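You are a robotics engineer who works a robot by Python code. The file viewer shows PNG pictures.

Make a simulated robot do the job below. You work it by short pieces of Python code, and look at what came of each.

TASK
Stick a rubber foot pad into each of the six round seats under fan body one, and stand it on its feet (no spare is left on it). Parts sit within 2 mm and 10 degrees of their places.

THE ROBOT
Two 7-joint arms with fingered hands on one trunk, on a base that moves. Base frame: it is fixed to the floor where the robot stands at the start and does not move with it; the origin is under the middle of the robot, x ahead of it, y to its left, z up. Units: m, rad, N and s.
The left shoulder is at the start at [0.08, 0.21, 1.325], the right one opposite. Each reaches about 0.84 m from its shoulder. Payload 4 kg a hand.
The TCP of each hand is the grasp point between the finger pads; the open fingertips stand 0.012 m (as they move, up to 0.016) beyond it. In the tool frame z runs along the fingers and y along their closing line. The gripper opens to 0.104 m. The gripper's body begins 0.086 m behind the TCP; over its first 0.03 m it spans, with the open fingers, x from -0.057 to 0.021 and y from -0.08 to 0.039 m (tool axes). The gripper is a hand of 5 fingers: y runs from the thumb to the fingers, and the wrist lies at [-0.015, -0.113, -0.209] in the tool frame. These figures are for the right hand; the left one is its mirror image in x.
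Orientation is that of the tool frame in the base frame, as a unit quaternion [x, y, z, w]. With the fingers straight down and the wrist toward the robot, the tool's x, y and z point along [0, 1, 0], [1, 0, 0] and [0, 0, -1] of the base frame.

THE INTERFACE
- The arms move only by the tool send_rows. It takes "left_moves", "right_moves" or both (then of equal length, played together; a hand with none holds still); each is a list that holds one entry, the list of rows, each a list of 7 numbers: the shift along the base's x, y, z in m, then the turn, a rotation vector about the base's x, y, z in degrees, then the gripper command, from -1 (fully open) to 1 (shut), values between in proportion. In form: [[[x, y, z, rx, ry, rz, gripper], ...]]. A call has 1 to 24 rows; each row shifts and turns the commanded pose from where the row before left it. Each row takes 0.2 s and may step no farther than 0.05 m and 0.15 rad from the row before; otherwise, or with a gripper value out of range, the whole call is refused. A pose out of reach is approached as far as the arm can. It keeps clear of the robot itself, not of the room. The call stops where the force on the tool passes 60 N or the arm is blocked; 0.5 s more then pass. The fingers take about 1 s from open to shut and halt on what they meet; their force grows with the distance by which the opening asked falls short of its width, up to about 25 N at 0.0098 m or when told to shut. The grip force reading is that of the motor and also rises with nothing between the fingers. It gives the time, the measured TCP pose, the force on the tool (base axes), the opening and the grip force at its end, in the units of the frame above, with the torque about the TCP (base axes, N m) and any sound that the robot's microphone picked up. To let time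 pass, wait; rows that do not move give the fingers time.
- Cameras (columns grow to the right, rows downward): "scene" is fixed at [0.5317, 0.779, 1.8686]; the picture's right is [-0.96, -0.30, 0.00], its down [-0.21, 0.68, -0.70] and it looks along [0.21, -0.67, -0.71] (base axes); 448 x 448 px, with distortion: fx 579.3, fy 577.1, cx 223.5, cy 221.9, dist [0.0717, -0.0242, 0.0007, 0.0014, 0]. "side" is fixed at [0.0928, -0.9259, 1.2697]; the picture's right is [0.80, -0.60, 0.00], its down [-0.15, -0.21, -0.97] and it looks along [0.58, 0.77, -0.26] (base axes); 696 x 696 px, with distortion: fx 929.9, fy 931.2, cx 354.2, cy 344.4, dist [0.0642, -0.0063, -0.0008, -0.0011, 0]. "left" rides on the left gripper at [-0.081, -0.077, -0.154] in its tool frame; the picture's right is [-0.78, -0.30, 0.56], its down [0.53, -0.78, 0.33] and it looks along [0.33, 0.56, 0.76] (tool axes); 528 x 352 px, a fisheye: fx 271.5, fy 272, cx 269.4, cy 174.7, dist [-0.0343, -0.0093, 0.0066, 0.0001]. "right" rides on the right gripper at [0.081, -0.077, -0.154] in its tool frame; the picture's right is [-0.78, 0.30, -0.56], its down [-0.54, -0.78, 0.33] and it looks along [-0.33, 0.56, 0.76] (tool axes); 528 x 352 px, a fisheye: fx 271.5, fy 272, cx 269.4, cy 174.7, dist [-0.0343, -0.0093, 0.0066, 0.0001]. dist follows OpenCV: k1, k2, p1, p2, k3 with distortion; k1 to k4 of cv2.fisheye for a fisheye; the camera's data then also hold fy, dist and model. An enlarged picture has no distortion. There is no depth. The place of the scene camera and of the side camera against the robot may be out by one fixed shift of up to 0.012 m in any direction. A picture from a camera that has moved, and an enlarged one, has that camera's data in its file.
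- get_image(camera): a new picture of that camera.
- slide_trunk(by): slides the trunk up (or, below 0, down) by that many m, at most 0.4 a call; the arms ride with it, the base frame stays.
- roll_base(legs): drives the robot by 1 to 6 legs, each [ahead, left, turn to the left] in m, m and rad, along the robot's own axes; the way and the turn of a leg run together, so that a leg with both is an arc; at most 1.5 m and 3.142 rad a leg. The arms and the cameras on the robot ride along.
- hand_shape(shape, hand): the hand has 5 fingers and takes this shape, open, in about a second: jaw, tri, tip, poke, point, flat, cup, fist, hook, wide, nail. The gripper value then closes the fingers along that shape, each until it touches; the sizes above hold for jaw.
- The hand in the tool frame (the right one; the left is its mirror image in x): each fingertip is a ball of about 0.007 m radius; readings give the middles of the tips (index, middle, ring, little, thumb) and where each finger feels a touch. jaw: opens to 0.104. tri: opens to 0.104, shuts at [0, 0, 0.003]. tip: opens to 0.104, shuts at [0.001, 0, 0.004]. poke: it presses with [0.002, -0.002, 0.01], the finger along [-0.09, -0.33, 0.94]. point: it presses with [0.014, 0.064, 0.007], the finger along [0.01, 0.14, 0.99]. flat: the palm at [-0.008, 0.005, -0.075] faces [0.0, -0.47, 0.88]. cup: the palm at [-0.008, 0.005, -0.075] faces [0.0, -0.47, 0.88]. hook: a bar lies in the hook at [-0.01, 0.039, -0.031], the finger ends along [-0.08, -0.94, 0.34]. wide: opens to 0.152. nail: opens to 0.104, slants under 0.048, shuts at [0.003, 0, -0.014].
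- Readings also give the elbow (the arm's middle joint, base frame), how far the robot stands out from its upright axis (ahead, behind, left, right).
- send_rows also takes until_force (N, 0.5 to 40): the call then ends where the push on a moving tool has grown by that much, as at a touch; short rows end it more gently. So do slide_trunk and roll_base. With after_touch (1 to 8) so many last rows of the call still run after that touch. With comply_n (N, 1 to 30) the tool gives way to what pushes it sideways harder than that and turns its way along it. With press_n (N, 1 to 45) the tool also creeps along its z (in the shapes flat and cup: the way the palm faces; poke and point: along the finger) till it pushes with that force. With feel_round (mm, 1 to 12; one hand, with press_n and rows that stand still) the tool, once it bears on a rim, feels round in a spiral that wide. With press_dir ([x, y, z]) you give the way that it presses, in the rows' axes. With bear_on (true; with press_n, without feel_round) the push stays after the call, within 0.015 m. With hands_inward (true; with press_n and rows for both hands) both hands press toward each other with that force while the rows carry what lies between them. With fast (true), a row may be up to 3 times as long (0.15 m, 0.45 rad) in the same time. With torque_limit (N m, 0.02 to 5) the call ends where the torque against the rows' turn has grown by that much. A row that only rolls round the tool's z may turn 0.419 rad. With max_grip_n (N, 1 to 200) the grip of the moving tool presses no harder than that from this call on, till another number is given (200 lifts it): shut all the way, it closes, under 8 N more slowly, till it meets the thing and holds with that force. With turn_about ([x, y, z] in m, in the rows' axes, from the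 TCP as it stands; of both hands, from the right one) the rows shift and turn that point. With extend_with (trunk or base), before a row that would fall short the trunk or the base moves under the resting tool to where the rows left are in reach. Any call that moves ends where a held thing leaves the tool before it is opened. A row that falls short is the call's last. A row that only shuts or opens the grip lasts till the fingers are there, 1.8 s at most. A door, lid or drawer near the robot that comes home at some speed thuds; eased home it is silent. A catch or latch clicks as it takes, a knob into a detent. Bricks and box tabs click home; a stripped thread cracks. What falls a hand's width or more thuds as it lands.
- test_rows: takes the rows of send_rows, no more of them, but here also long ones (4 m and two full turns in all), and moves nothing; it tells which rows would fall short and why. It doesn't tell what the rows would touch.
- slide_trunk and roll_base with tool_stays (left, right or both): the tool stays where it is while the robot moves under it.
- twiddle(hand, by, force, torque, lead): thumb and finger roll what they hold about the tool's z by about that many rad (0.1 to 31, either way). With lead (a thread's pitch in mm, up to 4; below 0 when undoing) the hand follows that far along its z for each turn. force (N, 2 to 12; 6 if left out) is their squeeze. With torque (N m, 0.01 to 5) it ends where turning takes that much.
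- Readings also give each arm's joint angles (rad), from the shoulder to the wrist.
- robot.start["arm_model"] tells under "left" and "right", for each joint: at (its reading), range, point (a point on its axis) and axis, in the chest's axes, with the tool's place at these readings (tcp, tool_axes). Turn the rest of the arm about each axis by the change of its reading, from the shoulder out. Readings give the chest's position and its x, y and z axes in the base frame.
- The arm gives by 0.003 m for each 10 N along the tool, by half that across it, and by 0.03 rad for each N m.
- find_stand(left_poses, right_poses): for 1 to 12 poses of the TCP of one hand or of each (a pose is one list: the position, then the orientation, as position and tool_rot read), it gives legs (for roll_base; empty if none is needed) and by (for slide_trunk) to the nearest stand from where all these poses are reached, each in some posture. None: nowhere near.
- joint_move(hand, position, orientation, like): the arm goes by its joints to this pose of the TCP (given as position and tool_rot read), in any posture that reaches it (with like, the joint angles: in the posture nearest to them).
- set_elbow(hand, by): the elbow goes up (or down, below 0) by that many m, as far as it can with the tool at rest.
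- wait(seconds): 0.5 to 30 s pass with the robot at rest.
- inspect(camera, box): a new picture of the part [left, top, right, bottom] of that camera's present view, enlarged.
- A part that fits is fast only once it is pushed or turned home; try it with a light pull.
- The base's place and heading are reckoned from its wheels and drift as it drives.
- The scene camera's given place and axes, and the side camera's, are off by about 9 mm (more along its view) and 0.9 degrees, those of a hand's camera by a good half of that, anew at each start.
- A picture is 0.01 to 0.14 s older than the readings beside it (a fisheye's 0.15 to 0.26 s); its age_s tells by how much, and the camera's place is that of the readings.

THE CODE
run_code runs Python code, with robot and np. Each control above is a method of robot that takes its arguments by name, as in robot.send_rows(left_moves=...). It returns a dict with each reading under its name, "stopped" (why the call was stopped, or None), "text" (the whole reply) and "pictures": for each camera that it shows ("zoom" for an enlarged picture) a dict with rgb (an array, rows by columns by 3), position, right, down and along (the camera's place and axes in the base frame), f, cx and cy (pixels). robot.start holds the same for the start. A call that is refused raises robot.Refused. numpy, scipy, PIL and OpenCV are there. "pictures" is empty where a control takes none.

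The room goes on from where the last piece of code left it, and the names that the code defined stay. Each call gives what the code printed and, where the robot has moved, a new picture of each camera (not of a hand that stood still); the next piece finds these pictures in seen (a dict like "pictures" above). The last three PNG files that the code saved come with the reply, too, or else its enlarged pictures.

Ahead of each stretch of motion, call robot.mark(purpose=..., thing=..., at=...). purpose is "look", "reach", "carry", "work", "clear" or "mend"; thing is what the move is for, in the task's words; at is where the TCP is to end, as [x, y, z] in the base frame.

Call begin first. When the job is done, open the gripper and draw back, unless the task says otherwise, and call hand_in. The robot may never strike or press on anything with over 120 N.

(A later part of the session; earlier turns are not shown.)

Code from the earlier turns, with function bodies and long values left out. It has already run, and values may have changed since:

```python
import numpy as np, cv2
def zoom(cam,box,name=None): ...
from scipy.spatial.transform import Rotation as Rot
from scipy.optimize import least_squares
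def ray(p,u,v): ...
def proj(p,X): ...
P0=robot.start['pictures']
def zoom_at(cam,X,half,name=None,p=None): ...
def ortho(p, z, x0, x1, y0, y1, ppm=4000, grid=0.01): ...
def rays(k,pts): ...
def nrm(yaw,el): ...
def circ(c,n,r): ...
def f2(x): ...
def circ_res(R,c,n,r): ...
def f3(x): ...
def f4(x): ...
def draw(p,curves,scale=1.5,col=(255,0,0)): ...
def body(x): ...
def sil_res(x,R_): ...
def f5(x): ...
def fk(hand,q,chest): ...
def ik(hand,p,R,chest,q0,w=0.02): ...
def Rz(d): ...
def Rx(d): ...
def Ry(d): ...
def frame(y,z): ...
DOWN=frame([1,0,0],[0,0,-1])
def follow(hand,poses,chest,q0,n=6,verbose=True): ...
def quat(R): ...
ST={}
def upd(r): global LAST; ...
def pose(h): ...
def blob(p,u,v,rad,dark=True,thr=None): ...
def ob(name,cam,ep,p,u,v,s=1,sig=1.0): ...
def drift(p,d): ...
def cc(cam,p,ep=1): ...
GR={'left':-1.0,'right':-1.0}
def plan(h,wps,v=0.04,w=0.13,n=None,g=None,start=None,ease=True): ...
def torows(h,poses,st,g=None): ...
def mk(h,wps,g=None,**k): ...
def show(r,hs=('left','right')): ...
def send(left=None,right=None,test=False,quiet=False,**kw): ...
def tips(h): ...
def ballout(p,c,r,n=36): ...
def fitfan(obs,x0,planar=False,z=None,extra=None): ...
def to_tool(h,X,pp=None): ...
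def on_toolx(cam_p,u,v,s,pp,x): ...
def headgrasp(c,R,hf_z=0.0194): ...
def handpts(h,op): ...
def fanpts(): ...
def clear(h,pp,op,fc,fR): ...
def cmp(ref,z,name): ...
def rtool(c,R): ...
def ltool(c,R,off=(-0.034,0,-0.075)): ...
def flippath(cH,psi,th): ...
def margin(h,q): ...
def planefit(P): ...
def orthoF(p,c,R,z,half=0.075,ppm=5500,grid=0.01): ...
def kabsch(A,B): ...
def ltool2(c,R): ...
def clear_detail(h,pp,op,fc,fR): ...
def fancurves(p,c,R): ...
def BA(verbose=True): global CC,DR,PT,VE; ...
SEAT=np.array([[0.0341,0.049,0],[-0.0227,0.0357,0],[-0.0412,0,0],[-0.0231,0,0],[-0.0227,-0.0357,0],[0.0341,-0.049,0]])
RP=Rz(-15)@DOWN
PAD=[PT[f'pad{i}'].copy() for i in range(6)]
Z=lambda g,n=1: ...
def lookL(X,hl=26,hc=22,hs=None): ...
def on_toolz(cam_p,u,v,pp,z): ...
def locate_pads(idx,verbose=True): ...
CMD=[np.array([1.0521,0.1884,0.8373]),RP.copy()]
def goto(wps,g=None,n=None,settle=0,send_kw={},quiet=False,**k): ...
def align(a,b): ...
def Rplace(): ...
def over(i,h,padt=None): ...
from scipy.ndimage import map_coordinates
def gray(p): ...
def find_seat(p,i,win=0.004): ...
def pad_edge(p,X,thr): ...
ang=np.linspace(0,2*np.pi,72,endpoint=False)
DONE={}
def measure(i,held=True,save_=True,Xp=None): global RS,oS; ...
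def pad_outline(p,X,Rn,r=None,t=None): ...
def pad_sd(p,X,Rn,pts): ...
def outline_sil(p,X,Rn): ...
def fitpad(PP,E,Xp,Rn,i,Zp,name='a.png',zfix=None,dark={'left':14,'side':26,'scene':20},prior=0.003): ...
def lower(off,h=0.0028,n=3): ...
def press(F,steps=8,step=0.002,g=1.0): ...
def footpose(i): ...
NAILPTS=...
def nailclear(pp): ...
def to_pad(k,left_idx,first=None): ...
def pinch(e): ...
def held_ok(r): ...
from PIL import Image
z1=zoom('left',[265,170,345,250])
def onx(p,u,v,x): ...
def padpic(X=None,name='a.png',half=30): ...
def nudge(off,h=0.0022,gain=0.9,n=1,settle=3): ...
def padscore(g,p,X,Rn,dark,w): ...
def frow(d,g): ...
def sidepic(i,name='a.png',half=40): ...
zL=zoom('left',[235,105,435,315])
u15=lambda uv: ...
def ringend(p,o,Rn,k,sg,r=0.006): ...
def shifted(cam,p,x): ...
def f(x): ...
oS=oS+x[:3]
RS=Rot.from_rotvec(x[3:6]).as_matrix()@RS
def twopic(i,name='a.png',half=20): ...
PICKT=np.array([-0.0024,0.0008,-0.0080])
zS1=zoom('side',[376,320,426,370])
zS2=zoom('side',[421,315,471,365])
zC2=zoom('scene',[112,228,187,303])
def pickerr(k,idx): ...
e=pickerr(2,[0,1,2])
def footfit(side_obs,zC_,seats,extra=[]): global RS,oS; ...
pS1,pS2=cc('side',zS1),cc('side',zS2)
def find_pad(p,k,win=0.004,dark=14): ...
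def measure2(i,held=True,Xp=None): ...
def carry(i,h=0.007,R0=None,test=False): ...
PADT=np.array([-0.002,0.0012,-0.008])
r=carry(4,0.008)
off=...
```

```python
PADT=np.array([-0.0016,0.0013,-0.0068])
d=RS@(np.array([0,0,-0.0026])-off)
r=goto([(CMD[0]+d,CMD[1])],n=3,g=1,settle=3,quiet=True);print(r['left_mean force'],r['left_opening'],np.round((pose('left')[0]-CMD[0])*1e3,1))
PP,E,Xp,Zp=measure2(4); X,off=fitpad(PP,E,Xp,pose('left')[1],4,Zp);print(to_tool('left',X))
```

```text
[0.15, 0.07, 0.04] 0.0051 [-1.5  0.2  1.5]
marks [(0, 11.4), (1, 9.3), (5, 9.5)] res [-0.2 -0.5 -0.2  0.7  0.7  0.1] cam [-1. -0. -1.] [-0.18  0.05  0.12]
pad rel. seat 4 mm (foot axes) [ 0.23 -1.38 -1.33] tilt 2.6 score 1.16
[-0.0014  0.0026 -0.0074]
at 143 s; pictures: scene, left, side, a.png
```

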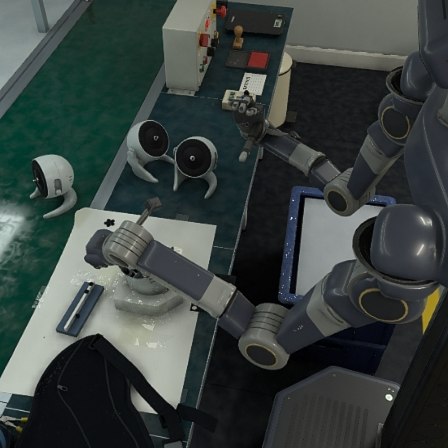

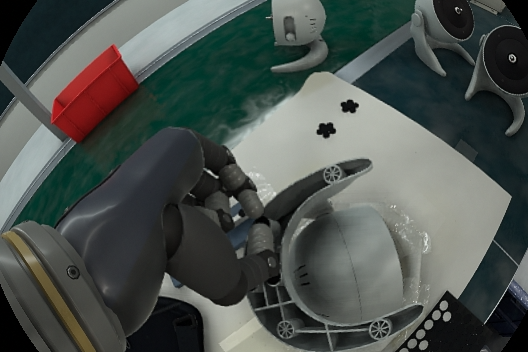

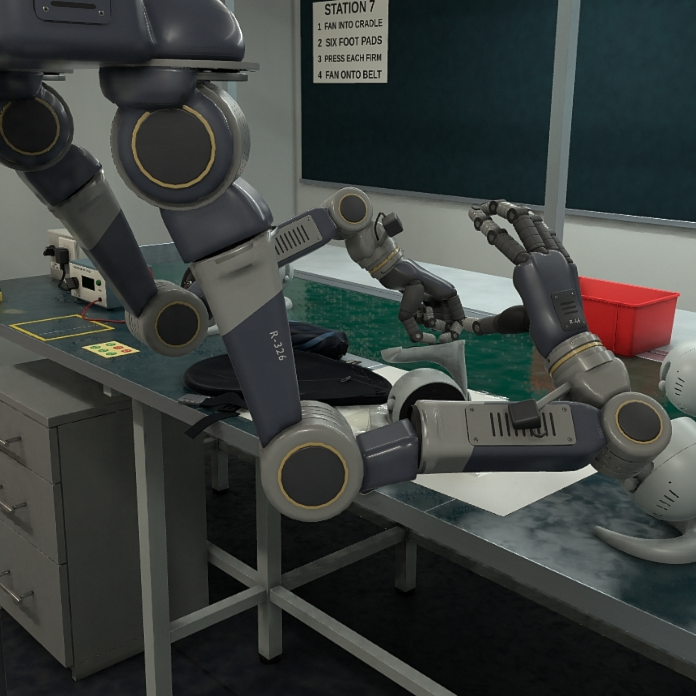

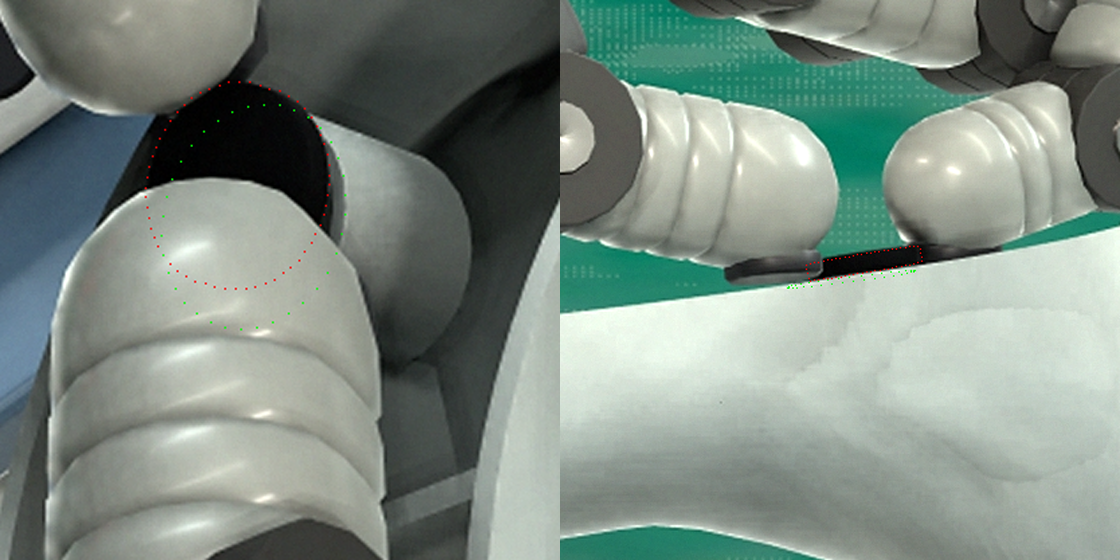

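```python
def place_try(i,h=0.0016,gain=0.75,tol=0.0009,hmax=0.0027):
    global off,X
    r=nudge(off,h,gain=gain)
    PP,E,Xp,Zp=measure2(i); X,off=fitpad(PP,E,Xp,pose('left')[1],i,Zp);print(to_tool('left',X),r['left_opening'])
    if np.hypot(*off[:2])<tol and off[2]>-hmax: release(i)
def release(i):
    global off,X
    r=send(left=Z(0.68,4),quiet=True);print('released',r['left_opening'],r['left_mean force'])
    PP,E,Xp,Zp=measure2(i,held=False); X,off=fitpad(PP,E,Xp,RS,i,Zp,name='b.png',zfix=-0.0009)
place_try(4)
```

```text
F [0.19, -0.45, 0.07] pose-CMD [-0.5  1.9  0.5]
marks [(0, 10.6), (1, 9.4), (5, 9.8)] res [-0.2 -0.5 -0.1  0.7  0.5 -0. ] cam [ 0.4  0.3 -0.6] [-0.08 -0.08  0.05]
pad rel. seat 4 mm (foot axes) [-0.67  1.24 -1.76] tilt 2.2 score 1.06
[-0.0027  0.0005 -0.0079] 0.0051
at 144 s; pictures: scene, side, a.png
```

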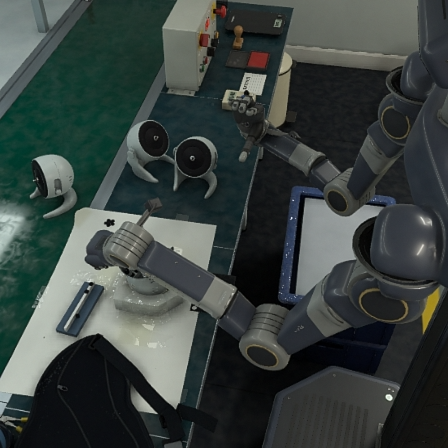

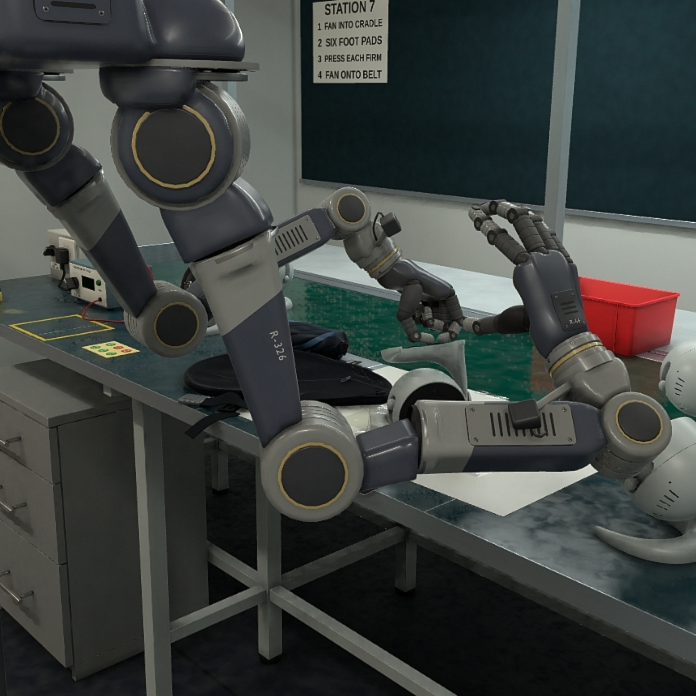

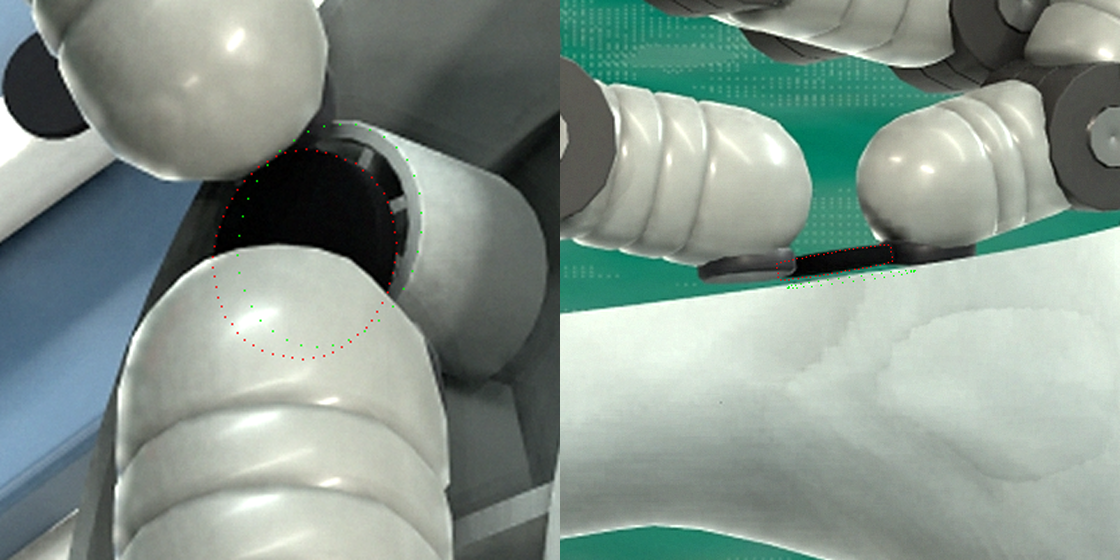

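```python
SAMP=[]  # (pad offset) - (commanded pose) in foot axes
def cf(): return RS.T@CMD[0]
c2=cf();SAMP=[np.array([0,0,-2.6e-3])+np.array([-0.17,1.03,-0.2])*1e-3-c2,np.array([0.23,-1.38,-1.33])*1e-3+np.array([-0.17,1.03,-0.2])*1e-3-c2,off-c2]
def place_try(i,aim=(0.0003,0,-0.0018),tol=0.0009,hmax=0.0028,n=1):
    global off,X
    w=0.8**np.arange(len(SAMP))[::-1];m=(np.array(SAMP)*w[:,None]).sum(0)/w.sum()
    d=np.array(aim)-(m+cf());print('step mm',np.round(d*1e3,1))
    r=goto([(CMD[0]+RS@d,CMD[1])],n=n,g=1,settle=3,quiet=True);print('F',r['left_mean force'],r['left_opening'])
    PP,E,Xp,Zp=measure2(i); X,off=fitpad(PP,E,Xp,pose('left')[1],i,Zp);SAMP.append(off-cf())
    land=off[:2]+np.array([-0.33,0.05])*max(0,-off[2]-0.0009);print('would land',np.round(land*1e3,1))
    if np.hypot(*land)<tol and off[2]>-hmax: release(i)
place_try(4)
```

```text
step mm [ 0.6 -0.7  0.2]
F [-0.46, 0.18, 0.01] 0.0057
marks [(0, 11.2), (1, 9.4), (5, 10.2)] res [-0.3 -0.6 -0.2  0.8  0.7  0. ] cam [ 1.2 -0.2 -0.9] [-0.01 -0.08  0.08]
pad rel. seat 4 mm (foot axes) [ 0.06 -0.23 -1.57] tilt 0.6 score 1.19
would land [-0.2 -0.2]
released 0.017 [-0.1, 0.09, 0.17]
marks [(0, 11.0), (1, 9.4), (5, 10.2)] res [-0.1 -0.3 -0.2  0.3  0.4  0.1] cam [ 1.  -0.2 -0.7] [ 0.03 -0.04  0.08]
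pad rel. seat 4 mm (foot axes) [ 0.18  0.3  -1.17] tilt 2.4 score 1.76
at 147 s; pictures: scene, left, side, a.png, b.png
```

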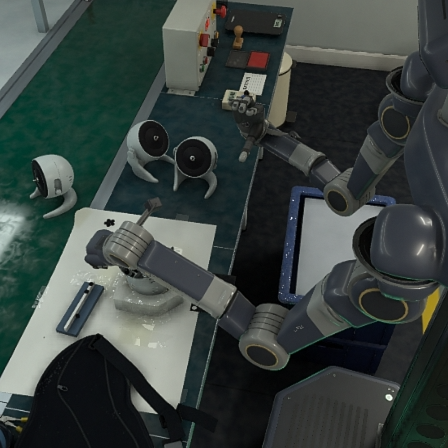

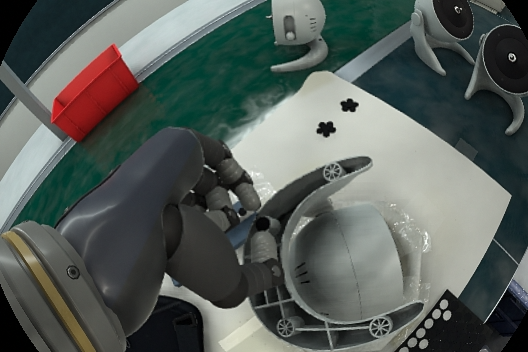

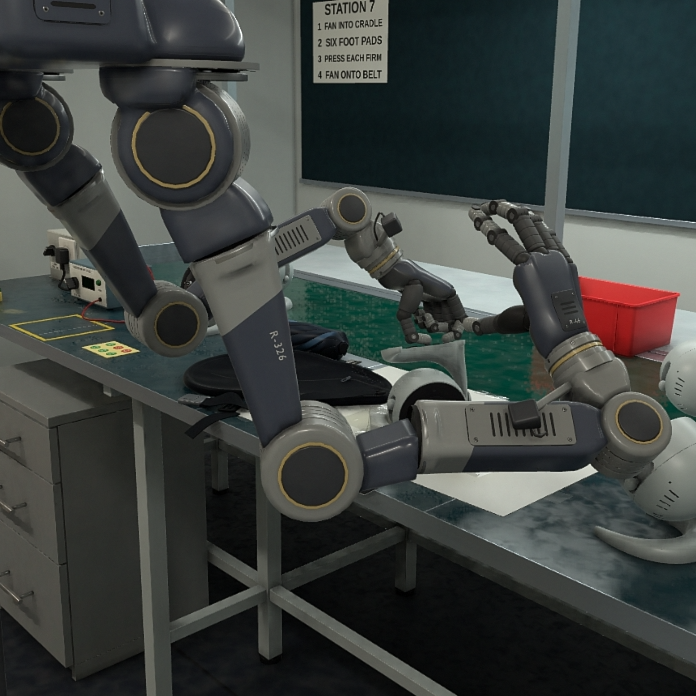

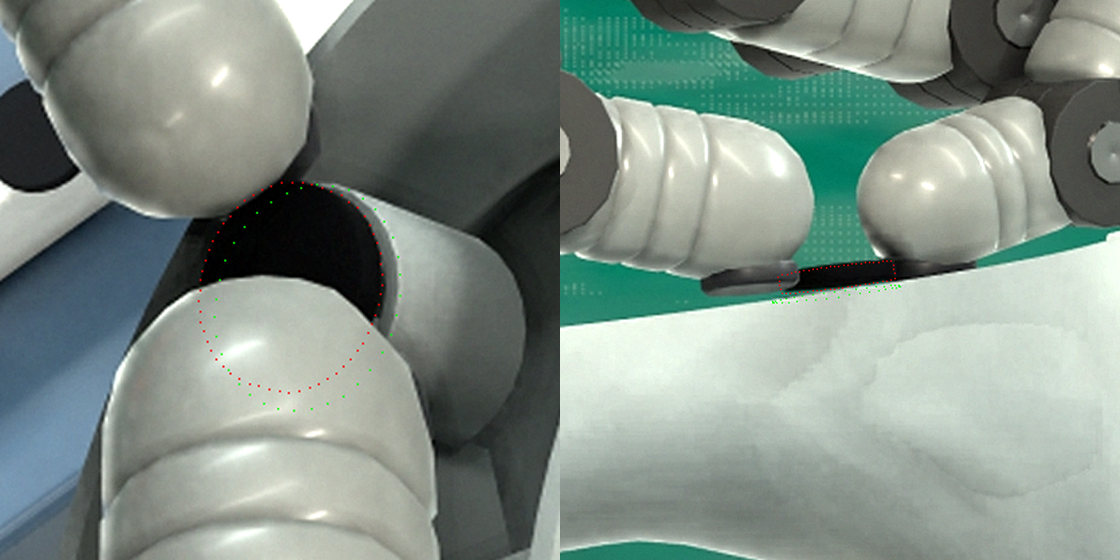

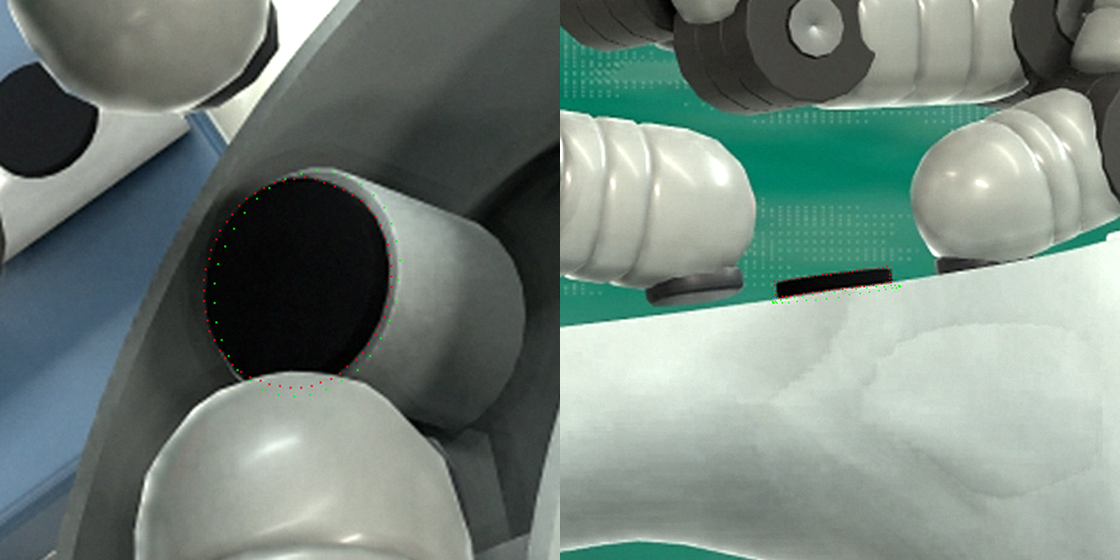

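```python
DONE[4]=np.array([0.0002,0.0003,-0.001])
o_=np.array([0.9283,0.0484,0.9183]);R_=np.array([[-0.3437,-0.9364,-0.0709],[-0.8812,0.3477,-0.3204],[0.3247,-0.0476,-0.9446]])
pz=shifted('left',cc('left',zL),np.r_[0.00144,0.00025,0.0001,np.radians([0.14,-0.12,0.15])])
def onfoot(p,uv,z=0.0007):
    o,d=ray(p,uv[0]/2,uv[1]/2);o=R_.T@(o-o_);d=R_.T@d;return o+d*(z-o[2])/d[2]
OUT=np.array([onfoot(pz,uv) for uv in [(508,116),(480,107),(420,133),(340,177),(270,232),(210,300),(165,365),(140,440),(133,520),(150,600),(190,720),(240,795),(300,838),(370,865),(440,873),(520,866),(600,848),(670,818),(740,780),(808,722),(813,680)]])
INN=np.array([onfoot(pz,uv) for uv in [(790,660),(740,670),(680,695),(600,728),(520,748),(460,748),(400,730),(340,690),(290,630),(255,560),(243,480),(250,400),(285,310),(340,250),(410,205),(470,165),(500,140)]])
print(np.round(OUT[:,:2]*1e3).astype(int).tolist());print(np.round(INN[:,:2]*1e3).astype(int).tolist())
POLY=np.r_[OUT,INN]
def dens(P,step=0.003):
    P=np.r_[P,P[:1]];s=np.r_[0,np.cumsum(np.linalg.norm(np.diff(P,axis=0),axis=1))];t=np.arange(0,s[-1],step);return np.c_[[np.interp(t,s,P[:,j]) for j in range(3)]].T
RIM=dens(POLY)
FOOTP=np.r_[RIM,RIM+[0,0,0.008],SEAT+[0,0,-0.0015],RIM*[0.93,0.93,1]+[0,0,0.015]]
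def footclear(pp,pts=None):
    pts=NAILPTS if pts is None else pts
    A=pp[0]+pts[:,:3]@pp[1].T;B=oS+FOOTP@RS.T
    return (np.linalg.norm(A[:,None]-B[None],axis=2).min(1)-pts[:,3])
def viewgap(cam,X):
    o=RS.T@(cam-oS);x=RS.T@(X-oS);m=[]
    for z in(0,0.008,0.016):
        q=o+(x-o)*(z-o[2])/(x[2]-o[2]);m.append(-cv2.pointPolygonTest((OUT[:,:2]*1e3).astype(np.float32),tuple(map(float,q[:2]*1e3)),True))
    return min(m)
for k in(2,1,0):
    for yw in(-30,-15,0,10,20,30):
        R=Rz(yw)@DOWN;t=PAD[k]-R@PICKT;c=footclear((t,R));print(k,yw,'clear',np.round(c[10:]*1e3).astype(int),'view',round(viewgap(t+R@[-0.081,-0.077,-0.154],PAD[k]),1))
```

```text
[[60, -44], [57, -49], [46, -52], [29, -55], [11, -55], [-7, -51], [-24, -45], [-36, -34], [-44, -20], [-46, -4], [-44, 20], [-37, 35], [-26, 45], [-14, 52], [-1, 55], [12, 57], [25, 57], [36, 56], [47, 54], [58, 49], [60, 45]]
[[59, 42], [53, 42], [45, 42], [32, 43], [19, 42], [10, 40], [1, 35], [-8, 26], [-14, 13], [-17, -1], [-14, -15], [-6, -28], [8, -39], [24, -43], [39, -42], [51, -41], [58, -42]]
2 -30 clear [63 63 74 33 52] view 30.5
2 -15 clear [51 47 57 27 45] view 20.3
2 0 clear [40 32 40 20 37] view 20.7
2 10 clear [33 23 32 17 36] view 27.3
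2 20 clear [27 16 26 24 36] view 38.9
2 30 clear [22 10 22 39 41] view 52.1
1 -30 clear [46 45 58 29 46] view 8.6
1 -15 clear [35 30 42 22 36] view 3.1
1 0 clear [24 16 29 10 32] view 13.3
1 10 clear [17  9 25 14 29] view 25.2
1 20 clear [12  3 20 26 31] view 39.1
1 30 clear [ 7 -1 15 44 38] view 54.3
0 -30 clear [32 29 43 28 37] view -6.9
0 -15 clear [20 15 31 12 30] view -1.3
0 0 clear [10  3 23  6 24] view 15.1
0 10 clear [ 4 -2 18 17 23] view 30.0
0 20 clear [ 1 -7 13 34 30] view 46.2
0 30 clear [ -2 -10   8  52  41] view 60.1
at 147 s; pictures: none, as the robot has not moved
```

```python
def go_pick(k,Rk=RP,test=False,bias=np.zeros(3)):
    robot.mark(purpose='reach',thing='rubber foot pad',at=list(PAD[k]))
    t=PAD[k]-Rk@PICKT+bias
    p0,R0=CMD[0].copy(),CMD[1]
    pre=[(p0-RS[:,2]*0.005,R0),(p0-RS[:,2]*0.018,R0)]
    mR=Rot.from_rotvec(0.5*Rot.from_matrix(Rk@R0.T).as_rotvec()).as_matrix()@R0
    wps=[(np.array([0.5*(pre[-1][0][0]+1.035),0.5*(pre[-1][0][1]+t[1])+0.01,max(pre[-1][0][2],0.93)+0.003]),mR),(np.array([1.04,t[1]+0.008,0.895]),Rk),(t+[0,0.002,0.035],Rk),(t+[0,0,0.008],Rk)]
    poses,_=plan('left',wps,start=pre[-1]);poses=pre+poses+[(t+[0,0,0.003],Rk),(t,Rk)]
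    print('clear',[int(footclear(q).min()*1e3) for q in poses])
    if test: return
    g=[GR['left']]+[0.58]*(len(poses)-1)
    r=send(left=torows('left',poses,tuple(CMD),g)+Z(0.58,3),quiet=True,max_grip_n=5);CMD[0],CMD[1]=poses[-1]
    print(r['stopped'],r['left_mean force'],pose('left')[0],np.round((pose('left')[0]-CMD[0])*1e3,1))
CMD[0]=CMD[0]+[-0.0004,0.0004,0.0008]
go_pick(1,test=True)
```

```text
clear [4, 17, 28, 40, 39, 41, 40, 39, 29, 24, 22]
at 147 s; pictures: none, as the robot has not moved
```

```python
go_pick(1)
def pickerr1(k):
    raw=cc('left',robot.get_image(camera='left')['pictures']['left']);z=zoom_at('left',PAD[k],40,None,raw);p=cc('left',z)
    u,v=proj(p,PAD[k])[0];rr=0.0055*p['f']/((PAD[k]-p['position'])@p['along']);b=blob(z,u,v,rr*1.9)
    Image.fromarray(cv2.resize(np.clip(z['rgb']*2.2,0,255).astype(np.uint8),(800,800),interpolation=cv2.INTER_CUBIC)).save('a.png')
    er=to_tool('left',PAD[k])-PICKT
    if b is None or not 0.6<b[2]/(np.pi*rr*rr)<1.5: print('pad not seen',b,'by reading',np.round(er*1e3,1));return er
    s=least_squares(lambda d:np.r_[(proj(p,PAD[k]+d)[0]-b[:2])/0.3,d/np.array([0.001,0.001,0.0006])],np.zeros(3),x_scale=0.001)
    e=to_tool('left',PAD[k]+s.x)-PICKT;print('pad error in tool mm',np.round(e*1e3,1),'by reading',np.round(er*1e3,1),'area',round(b[2]/(np.pi*rr*rr),2));return e
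e=pickerr1(1)
```

```text
clear [4, 17, 28, 40, 39, 41, 40, 39, 29, 24, 22]
None [0.08, -0.05, 0.01] [1.0529 0.0971 0.7969] [ 0.4  1.  -1.1]
pad error in tool mm [-0.7 -0.1 -1.2] by reading [-1.  -0.1 -1.1] area 0.86
at 150 s; pictures: scene, left, side, a.png
```

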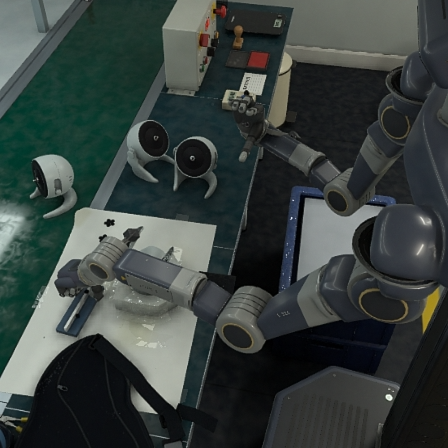

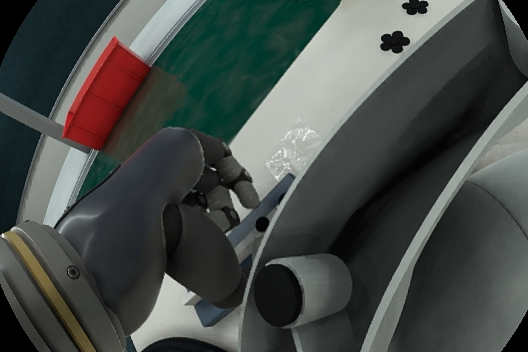

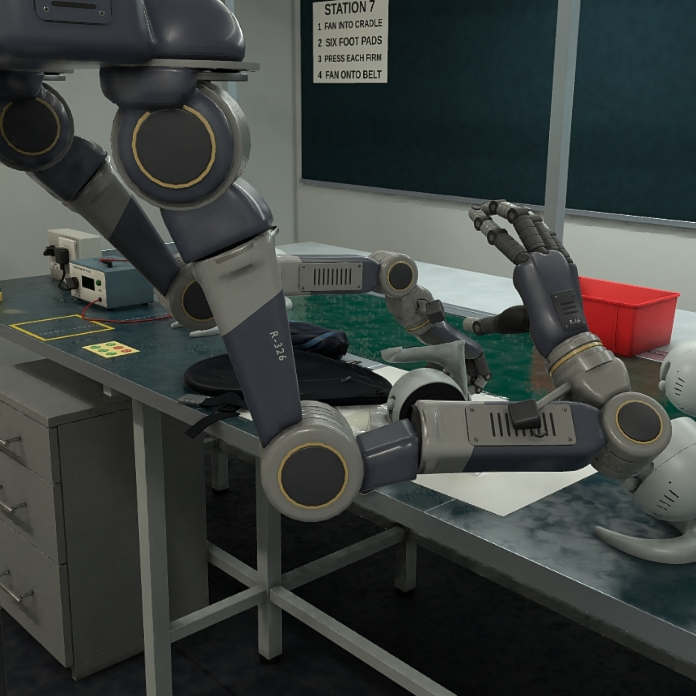

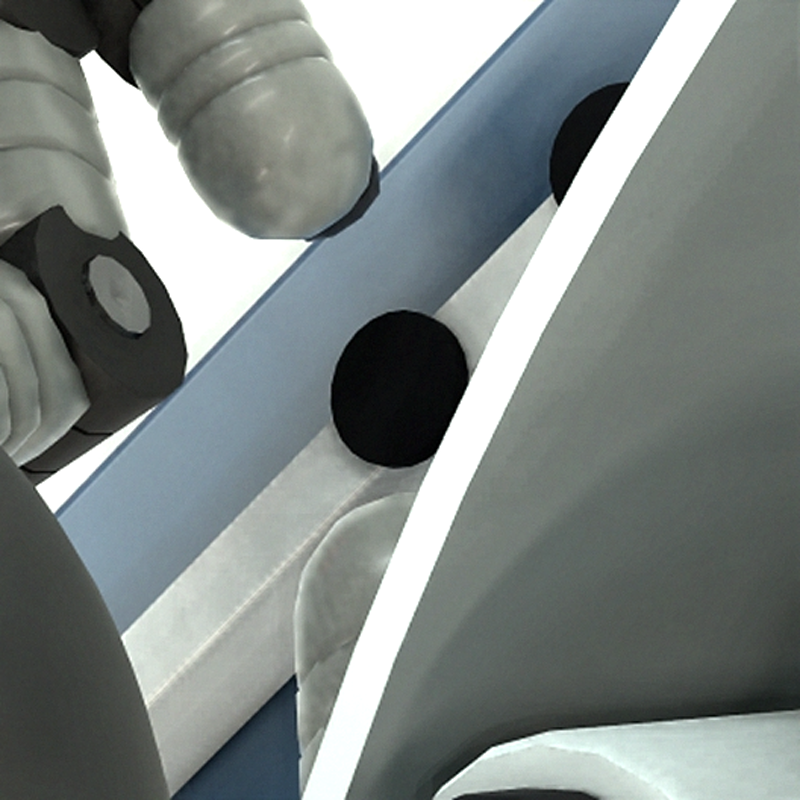

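```python
def shut_if(e):
    if -0.0008<e[2]<0.0005 and abs(e[0])<0.0019 and abs(e[1])<0.0017:
        r=send(left=Z(1.0),max_grip_n=5,quiet=True)
        print('shut',r['left_opening'],r['left_grip_force'],r.get('left_touch'),r['left_wrist_force'],pose('left')[0]);padpic(name='b.png');return r
r=upd(robot.slide_trunk(by=0.0011));CMD[0]=CMD[0]+[0,0,0.0011]
e=pickerr1(1);r=shut_if(e)
```

```text
pad error in tool mm [-0.5 -0.   1.9] by reading [-0.3 -1.   2.1] area 0.85
at 150 s; pictures: scene, side, a.png
```

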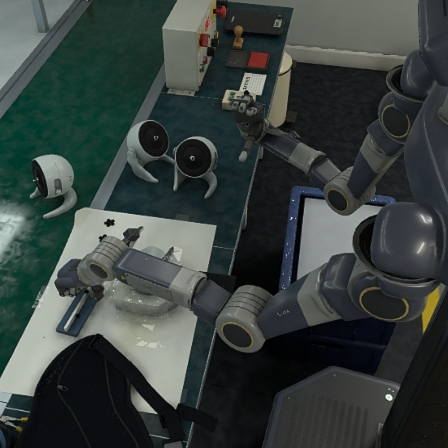

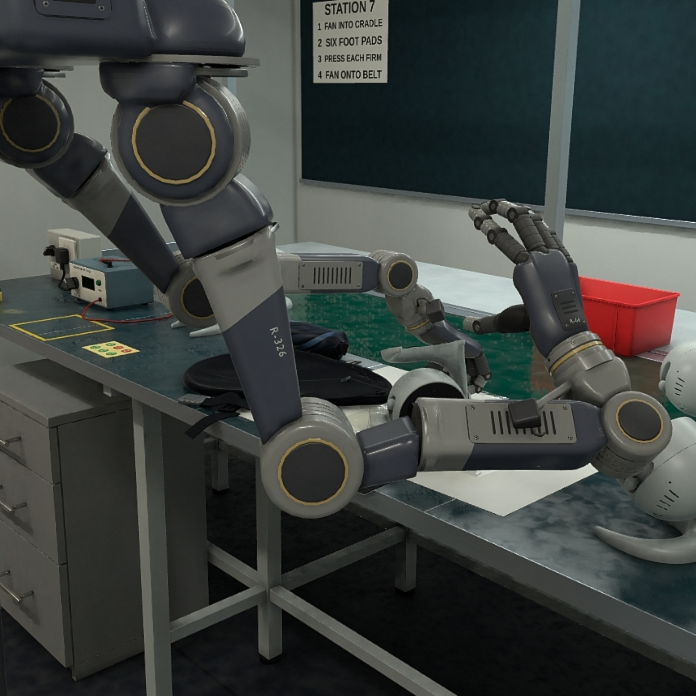

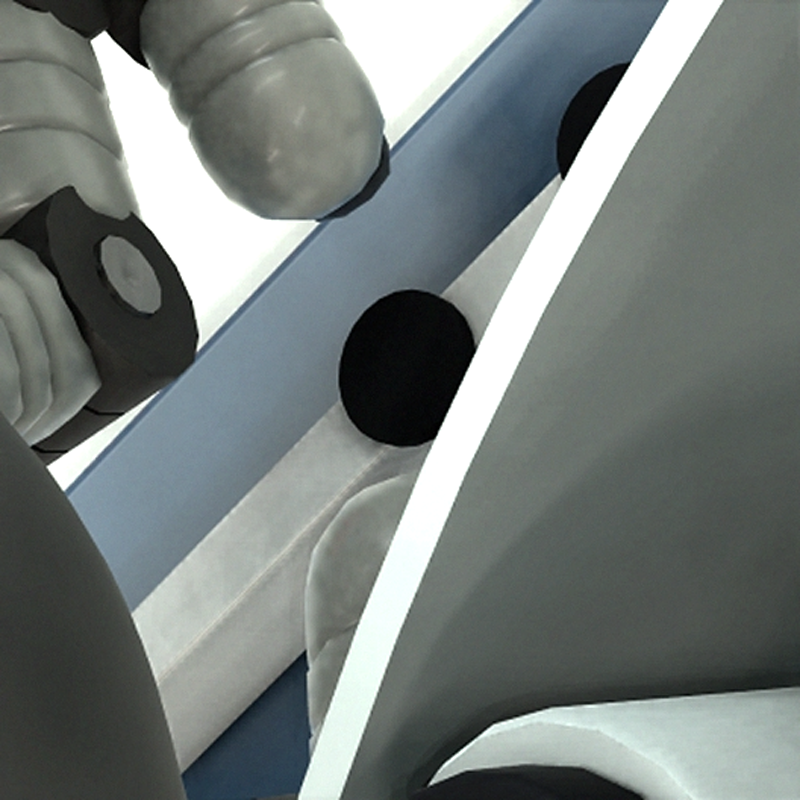

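```python
r=upd(robot.wait(seconds=0.5));print(pose('left')[0],np.round((pose('left')[0]-CMD[0])*1e3,1))
e=pickerr1(1);r=shut_if(e)
```

```text
[1.0537 0.0962 0.8001] [1.2 0.1 1. ]
pad error in tool mm [-1.5 -0.6  2.2] by reading [-0.3 -1.1  2.1] area 0.88
at 151 s; pictures: scene, side, a.png
```

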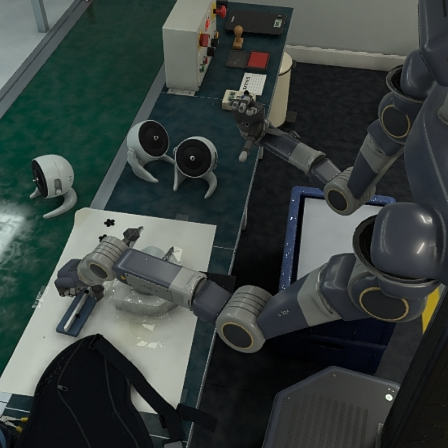

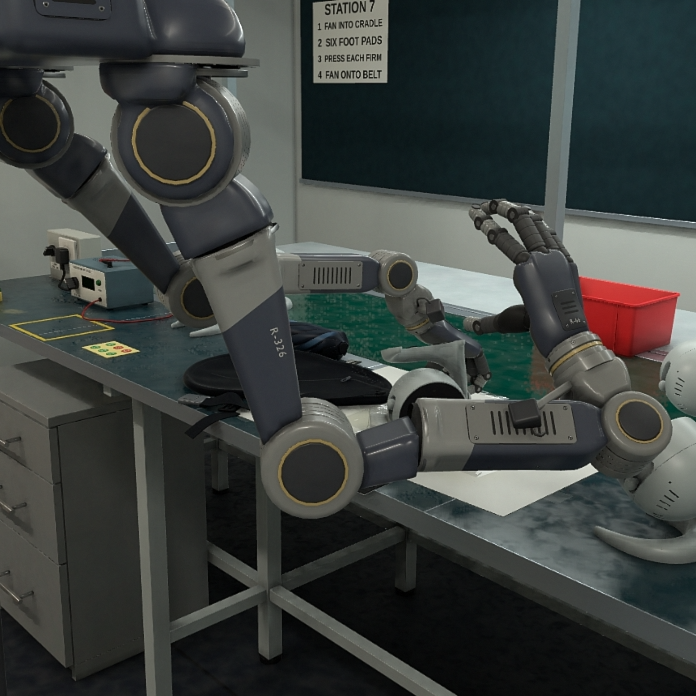

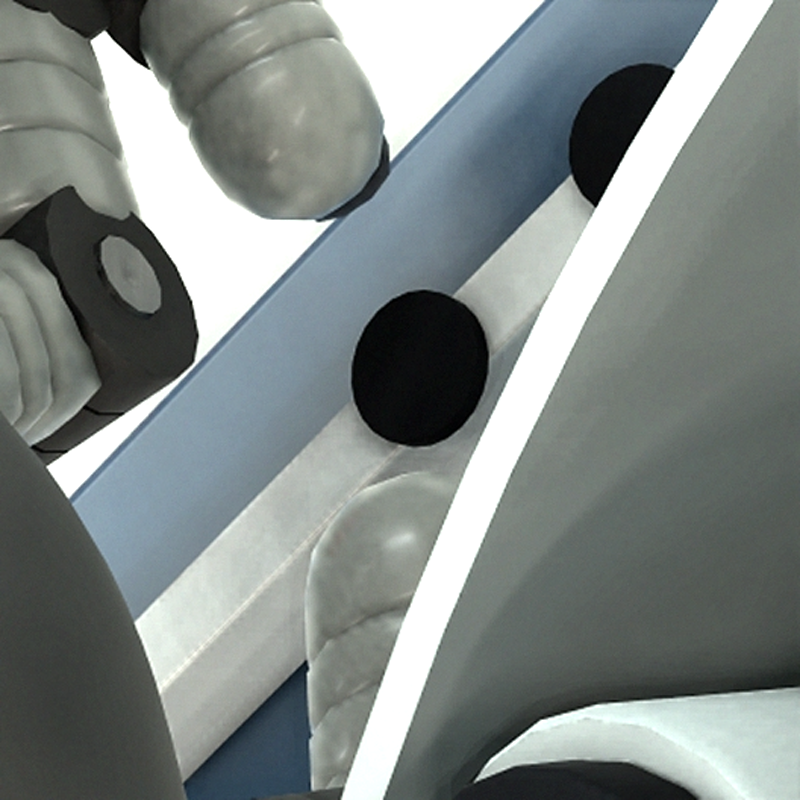

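```python
import os,glob
fs=sorted(glob.glob('*'),key=os.path.getmtime);print(len(fs),fs[-14:])
def railfit(z,idx,pp,prior=0.003):
    p=cc('left',z);g=cv2.GaussianBlur(z['rgb'].astype(np.float32).max(2),(0,0),0.6);out=[]
    d=np.zeros(3)
    for it in range(3):
        EP=[]
        for k in idx:
            P,Nn=outline_sil(p,PAD[k]+d,np.eye(3));w=14 if it==0 else 4;ts=np.arange(-w,w+.01,0.1)
            for a,(q,n) in enumerate(zip(P,Nn)):
                pr=map_coordinates(g,[q[1]+ts*n[1],q[0]+ts*n[0]],order=1,mode='nearest')
                if pr[:10].mean()>16: continue
                j=np.argmax(pr>22)
                if j<20 or j>len(ts)-25: continue
                lo_,hi_=pr[j-20],pr[j+22]
                if hi_<32 or hi_>135: continue
                jj=np.argmax(pr>0.5*(lo_+hi_));EP.append((k,a,q+ts[jj]*n))
        def f(x):
            O={k:outline_sil(p,PAD[k]+x[:3],np.eye(3)) for k in idx}
            return np.r_[[((q-O[k][0][a])@O[k][1][a]-x[3])/0.5 for k,a,q in EP],x[:3]/prior,x[3]/1.0]
        s=least_squares(f,np.r_[d,0],x_scale=[.001]*3+[1],loss='soft_l1',diff_step=None,jac=lambda x:np.array([(f(x+dx)-f(x-dx))/2/np.abs(dx).max() for dx in np.diag([1e-4]*3+[0.1])]).T);d=s.x[:3]
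    e=to_tool('left',PAD[idx[0]]+d,pp)-PICKT
    print('edge pts',{k:sum(1 for a in EP if a[0]==k) for k in idx},'rms',round(float(np.sqrt(np.mean(s.fun[:-4]**2))*.5),2),'grow',round(s.x[3],2),'d',np.round(d*1e3,2),'e',np.round(e*1e3,2));return e
raw=cc('left',robot.get_image(camera='left')['pictures']['left']);z=zoom_at('left',0.5*(PAD[0]+PAD[1]),36,None,raw)
e=railfit(z,[1,0],pose('left'))
_=railfit(z1,[3,2],(np.array([1.0528,0.1637,0.8169]),RP))
```

```text
7 ['now.json', 'printed.txt', 'l.png', 'c.png', 'b.png', 'a.png', 'pics']
edge pts {1: 120, 0: 56} rms 0.21 grow 0.37 d [ 0.23 -1.25 -0.14] e [-1.48 -0.54  2.22]
edge pts {3: 120, 2: 120} rms 0.19 grow 0.27 d [ 0.72 -0.33  0.51] e [-21.1    6.22  18.25]
at 151 s; pictures: 527_zoom.png
```

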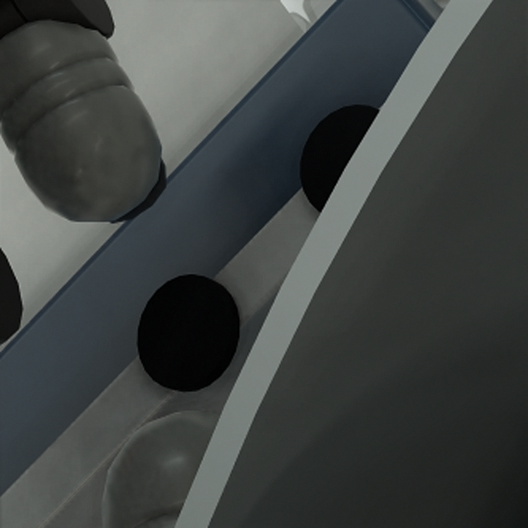

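```python
def pickerr2(idx):
    raw=cc('left',robot.get_image(camera='left')['pictures']['left']);z=zoom_at('left',np.mean([PAD[k] for k in idx],0),36,None,raw)
    e=railfit(z,idx,pose('left'));print('by reading',np.round((to_tool('left',PAD[idx[0]])-PICKT)*1e3,1));return e
r=goto([(CMD[0]+CMD[1]@(e*[0.5,0.5,0.75]),CMD[1])],n=1,g=0.58,settle=3,quiet=True)
e=pickerr2([1,0]);r=shut_if(e)
```

```text
edge pts {1: 79, 0: 18} rms 0.18 grow 0.48 d [ 0.45 -0.5  -0.61] e [ 0.45 -0.95  0.3 ]
by reading [ 0.8 -1.5 -0.3]
shut 0.005 4.9 [[-0.0049, 0.0029, -0.0083], None, None, None, [-0.005, -0.0081, -0.0076]] [1.6, -0.2, 0.6] [1.0541 0.0951 0.7978]
at 153 s; pictures: scene, left, side, b.png
```

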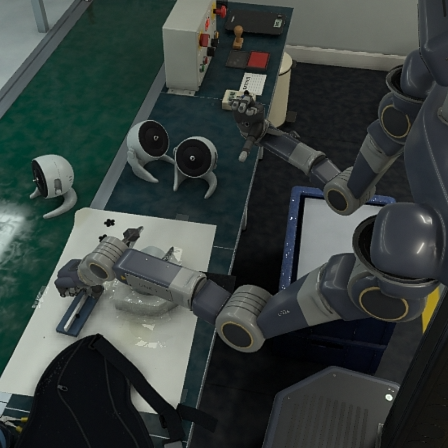

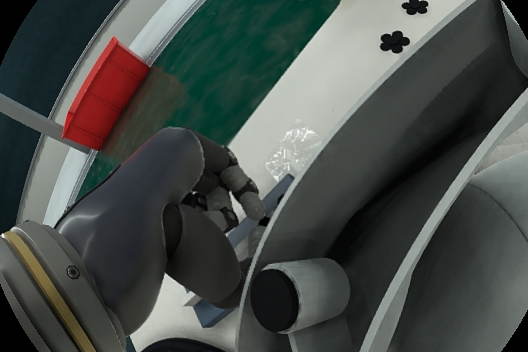

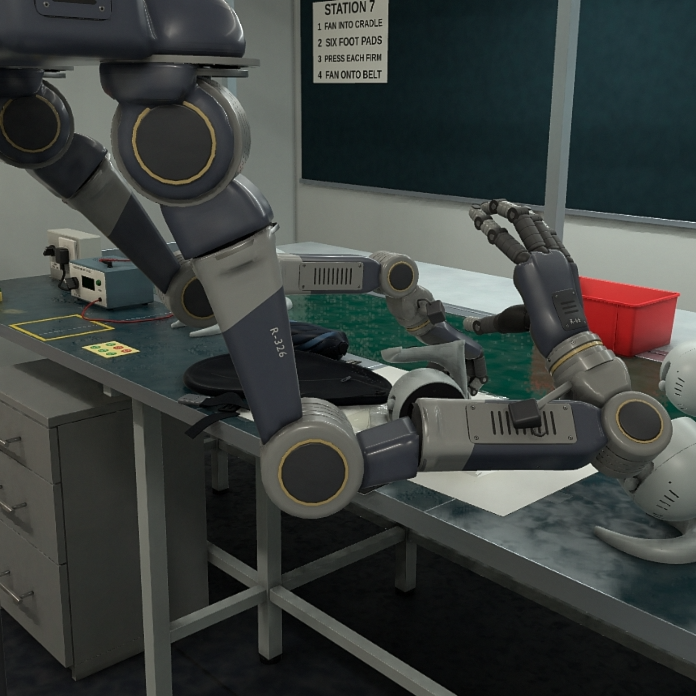

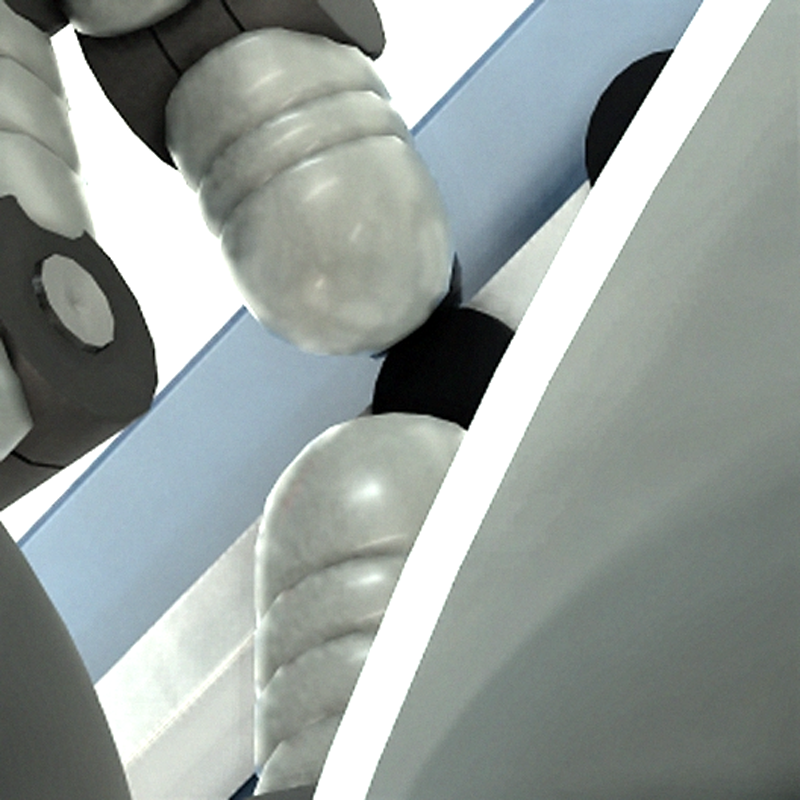

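```python
print(ST['left_fingertips'],ST.get('left_touch'))
raw=cc('left',robot.get_image(camera='left')['pictures']['left']);z=zoom_at('left',0.5*(PAD[0]+PAD[1]),36,None,raw)
pl_,Rl=pose('left')
Xp=PAD[1]+np.array([0.00045,-0.0005,-0.0006]);p=cc('left',z);g=cv2.GaussianBlur(z['rgb'].astype(np.float32).max(2),(0,0),0.8)
best=max(((padscore(g,p,Xp+[a,b,0],np.eye(3),14,2),a,b) for a in np.arange(-.004,.004,.0002) for b in np.arange(-.005,.005,.0002)))
print(best,'pad in tool',np.round(to_tool('left',Xp+[best[1],best[2],0])*1e3,1))
Xp0=PAD[0]+np.array([0.00045,-0.0005,-0.0006])
print('pad0',max(((padscore(g,p,Xp0+[a,b,0],np.eye(3),14,2),a,b) for a in np.arange(-.002,.002,.0002) for b in np.arange(-.002,.002,.0002))))
p2=dict(p);p2['rgb']=np.clip(z['rgb']*2.4,0,255).astype(np.uint8)
rg=np.c_[0.0054*np.cos(ang),0.0054*np.sin(ang),0*ang+0.00075][::2]
Image.fromarray(draw(p2,[Xp+[best[1],best[2],0]+rg,Xp0+rg],scale=1.8)).save('a.png')
```

```text
[[-0.0039, 0.008, -0.0127], [0.008, -0.0041, -0.052], [0.0251, -0.0067, -0.0592], [0.0358, -0.0064, -0.0657], [-0.0026, -0.0123, -0.0159]] [[-0.0049, 0.0029, -0.0083], None, None, None, [-0.005, -0.0081, -0.0076]]
(np.float32(0.28660986), np.float64(-0.0021999999999999993), np.float64(-0.0026000000000000042)) pad in tool [-5.2 -1.9 -7.6]
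pad0 (np.float32(0.040944576), np.float64(-0.00019999999999999922), np.float64(0.00040000000000000105))
at 153 s; pictures: a.png
```

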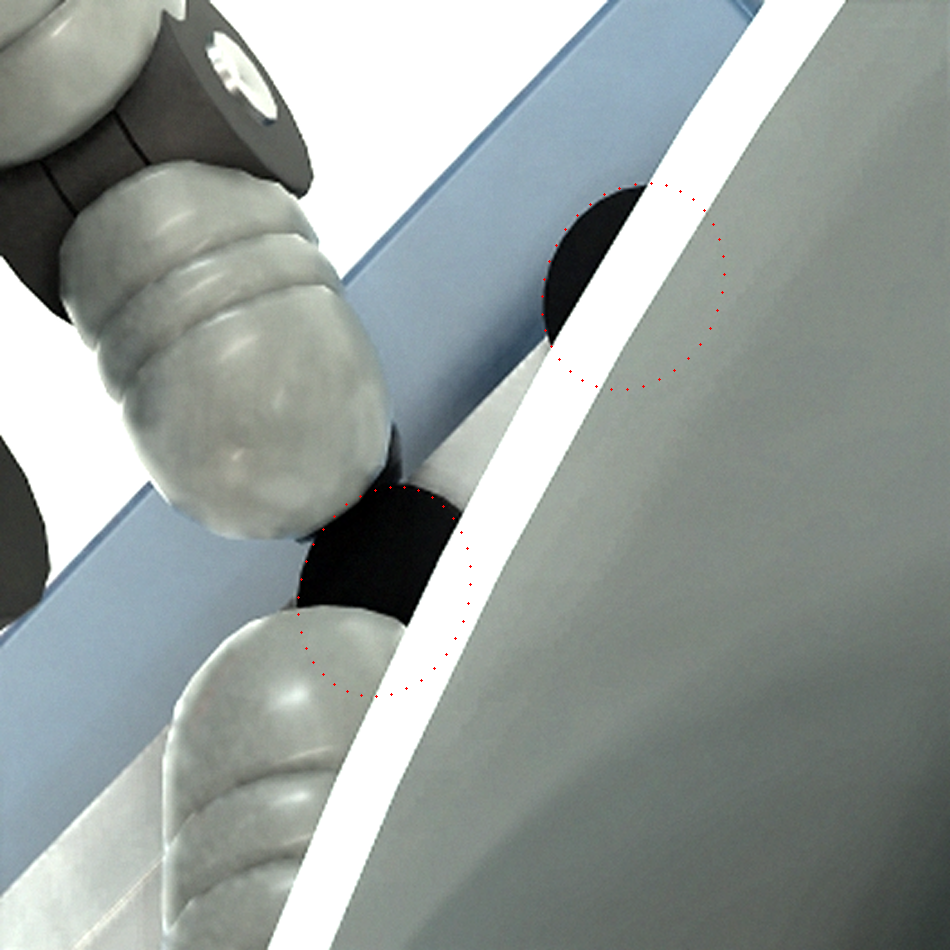

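```python
robot.mark(purpose='mend',thing='rubber foot pad',at=list(CMD[0]+[0.0018,0,0]))
r=send(left=[[0.0018,0,0,0,0,0,1.0]]+Z(1.0,1)+Z(0.62,4),quiet=True,max_grip_n=3);CMD[0]=CMD[0]+[0.0018,0,0]
print(r['left_opening'],r['left_mean force'],r['left_fingertips'],pose('left')[0])
raw=cc('left',robot.get_image(camera='left')['pictures']['left']);z=zoom_at('left',0.5*(PAD[0]+PAD[1]),36,None,raw)
p=cc('left',z);p2=dict(p);p2['rgb']=np.clip(z['rgb']*2.4,0,255).astype(np.uint8)
Image.fromarray(draw(p2,[PAD[1]+rg,PAD[0]+rg],scale=1.8)).save('a.png')
```

```text
0.0198 [-0.27, -0.06, 0.15] [[-0.0024, 0.017, -0.0126], [0.0084, -0.004, -0.0469], [0.0249, -0.0073, -0.0547], [0.0363, -0.008, -0.0618], [-0.0022, -0.0175, -0.0146]] [1.0544 0.0943 0.7989]
at 156 s; pictures: scene, left, side, a.png
```

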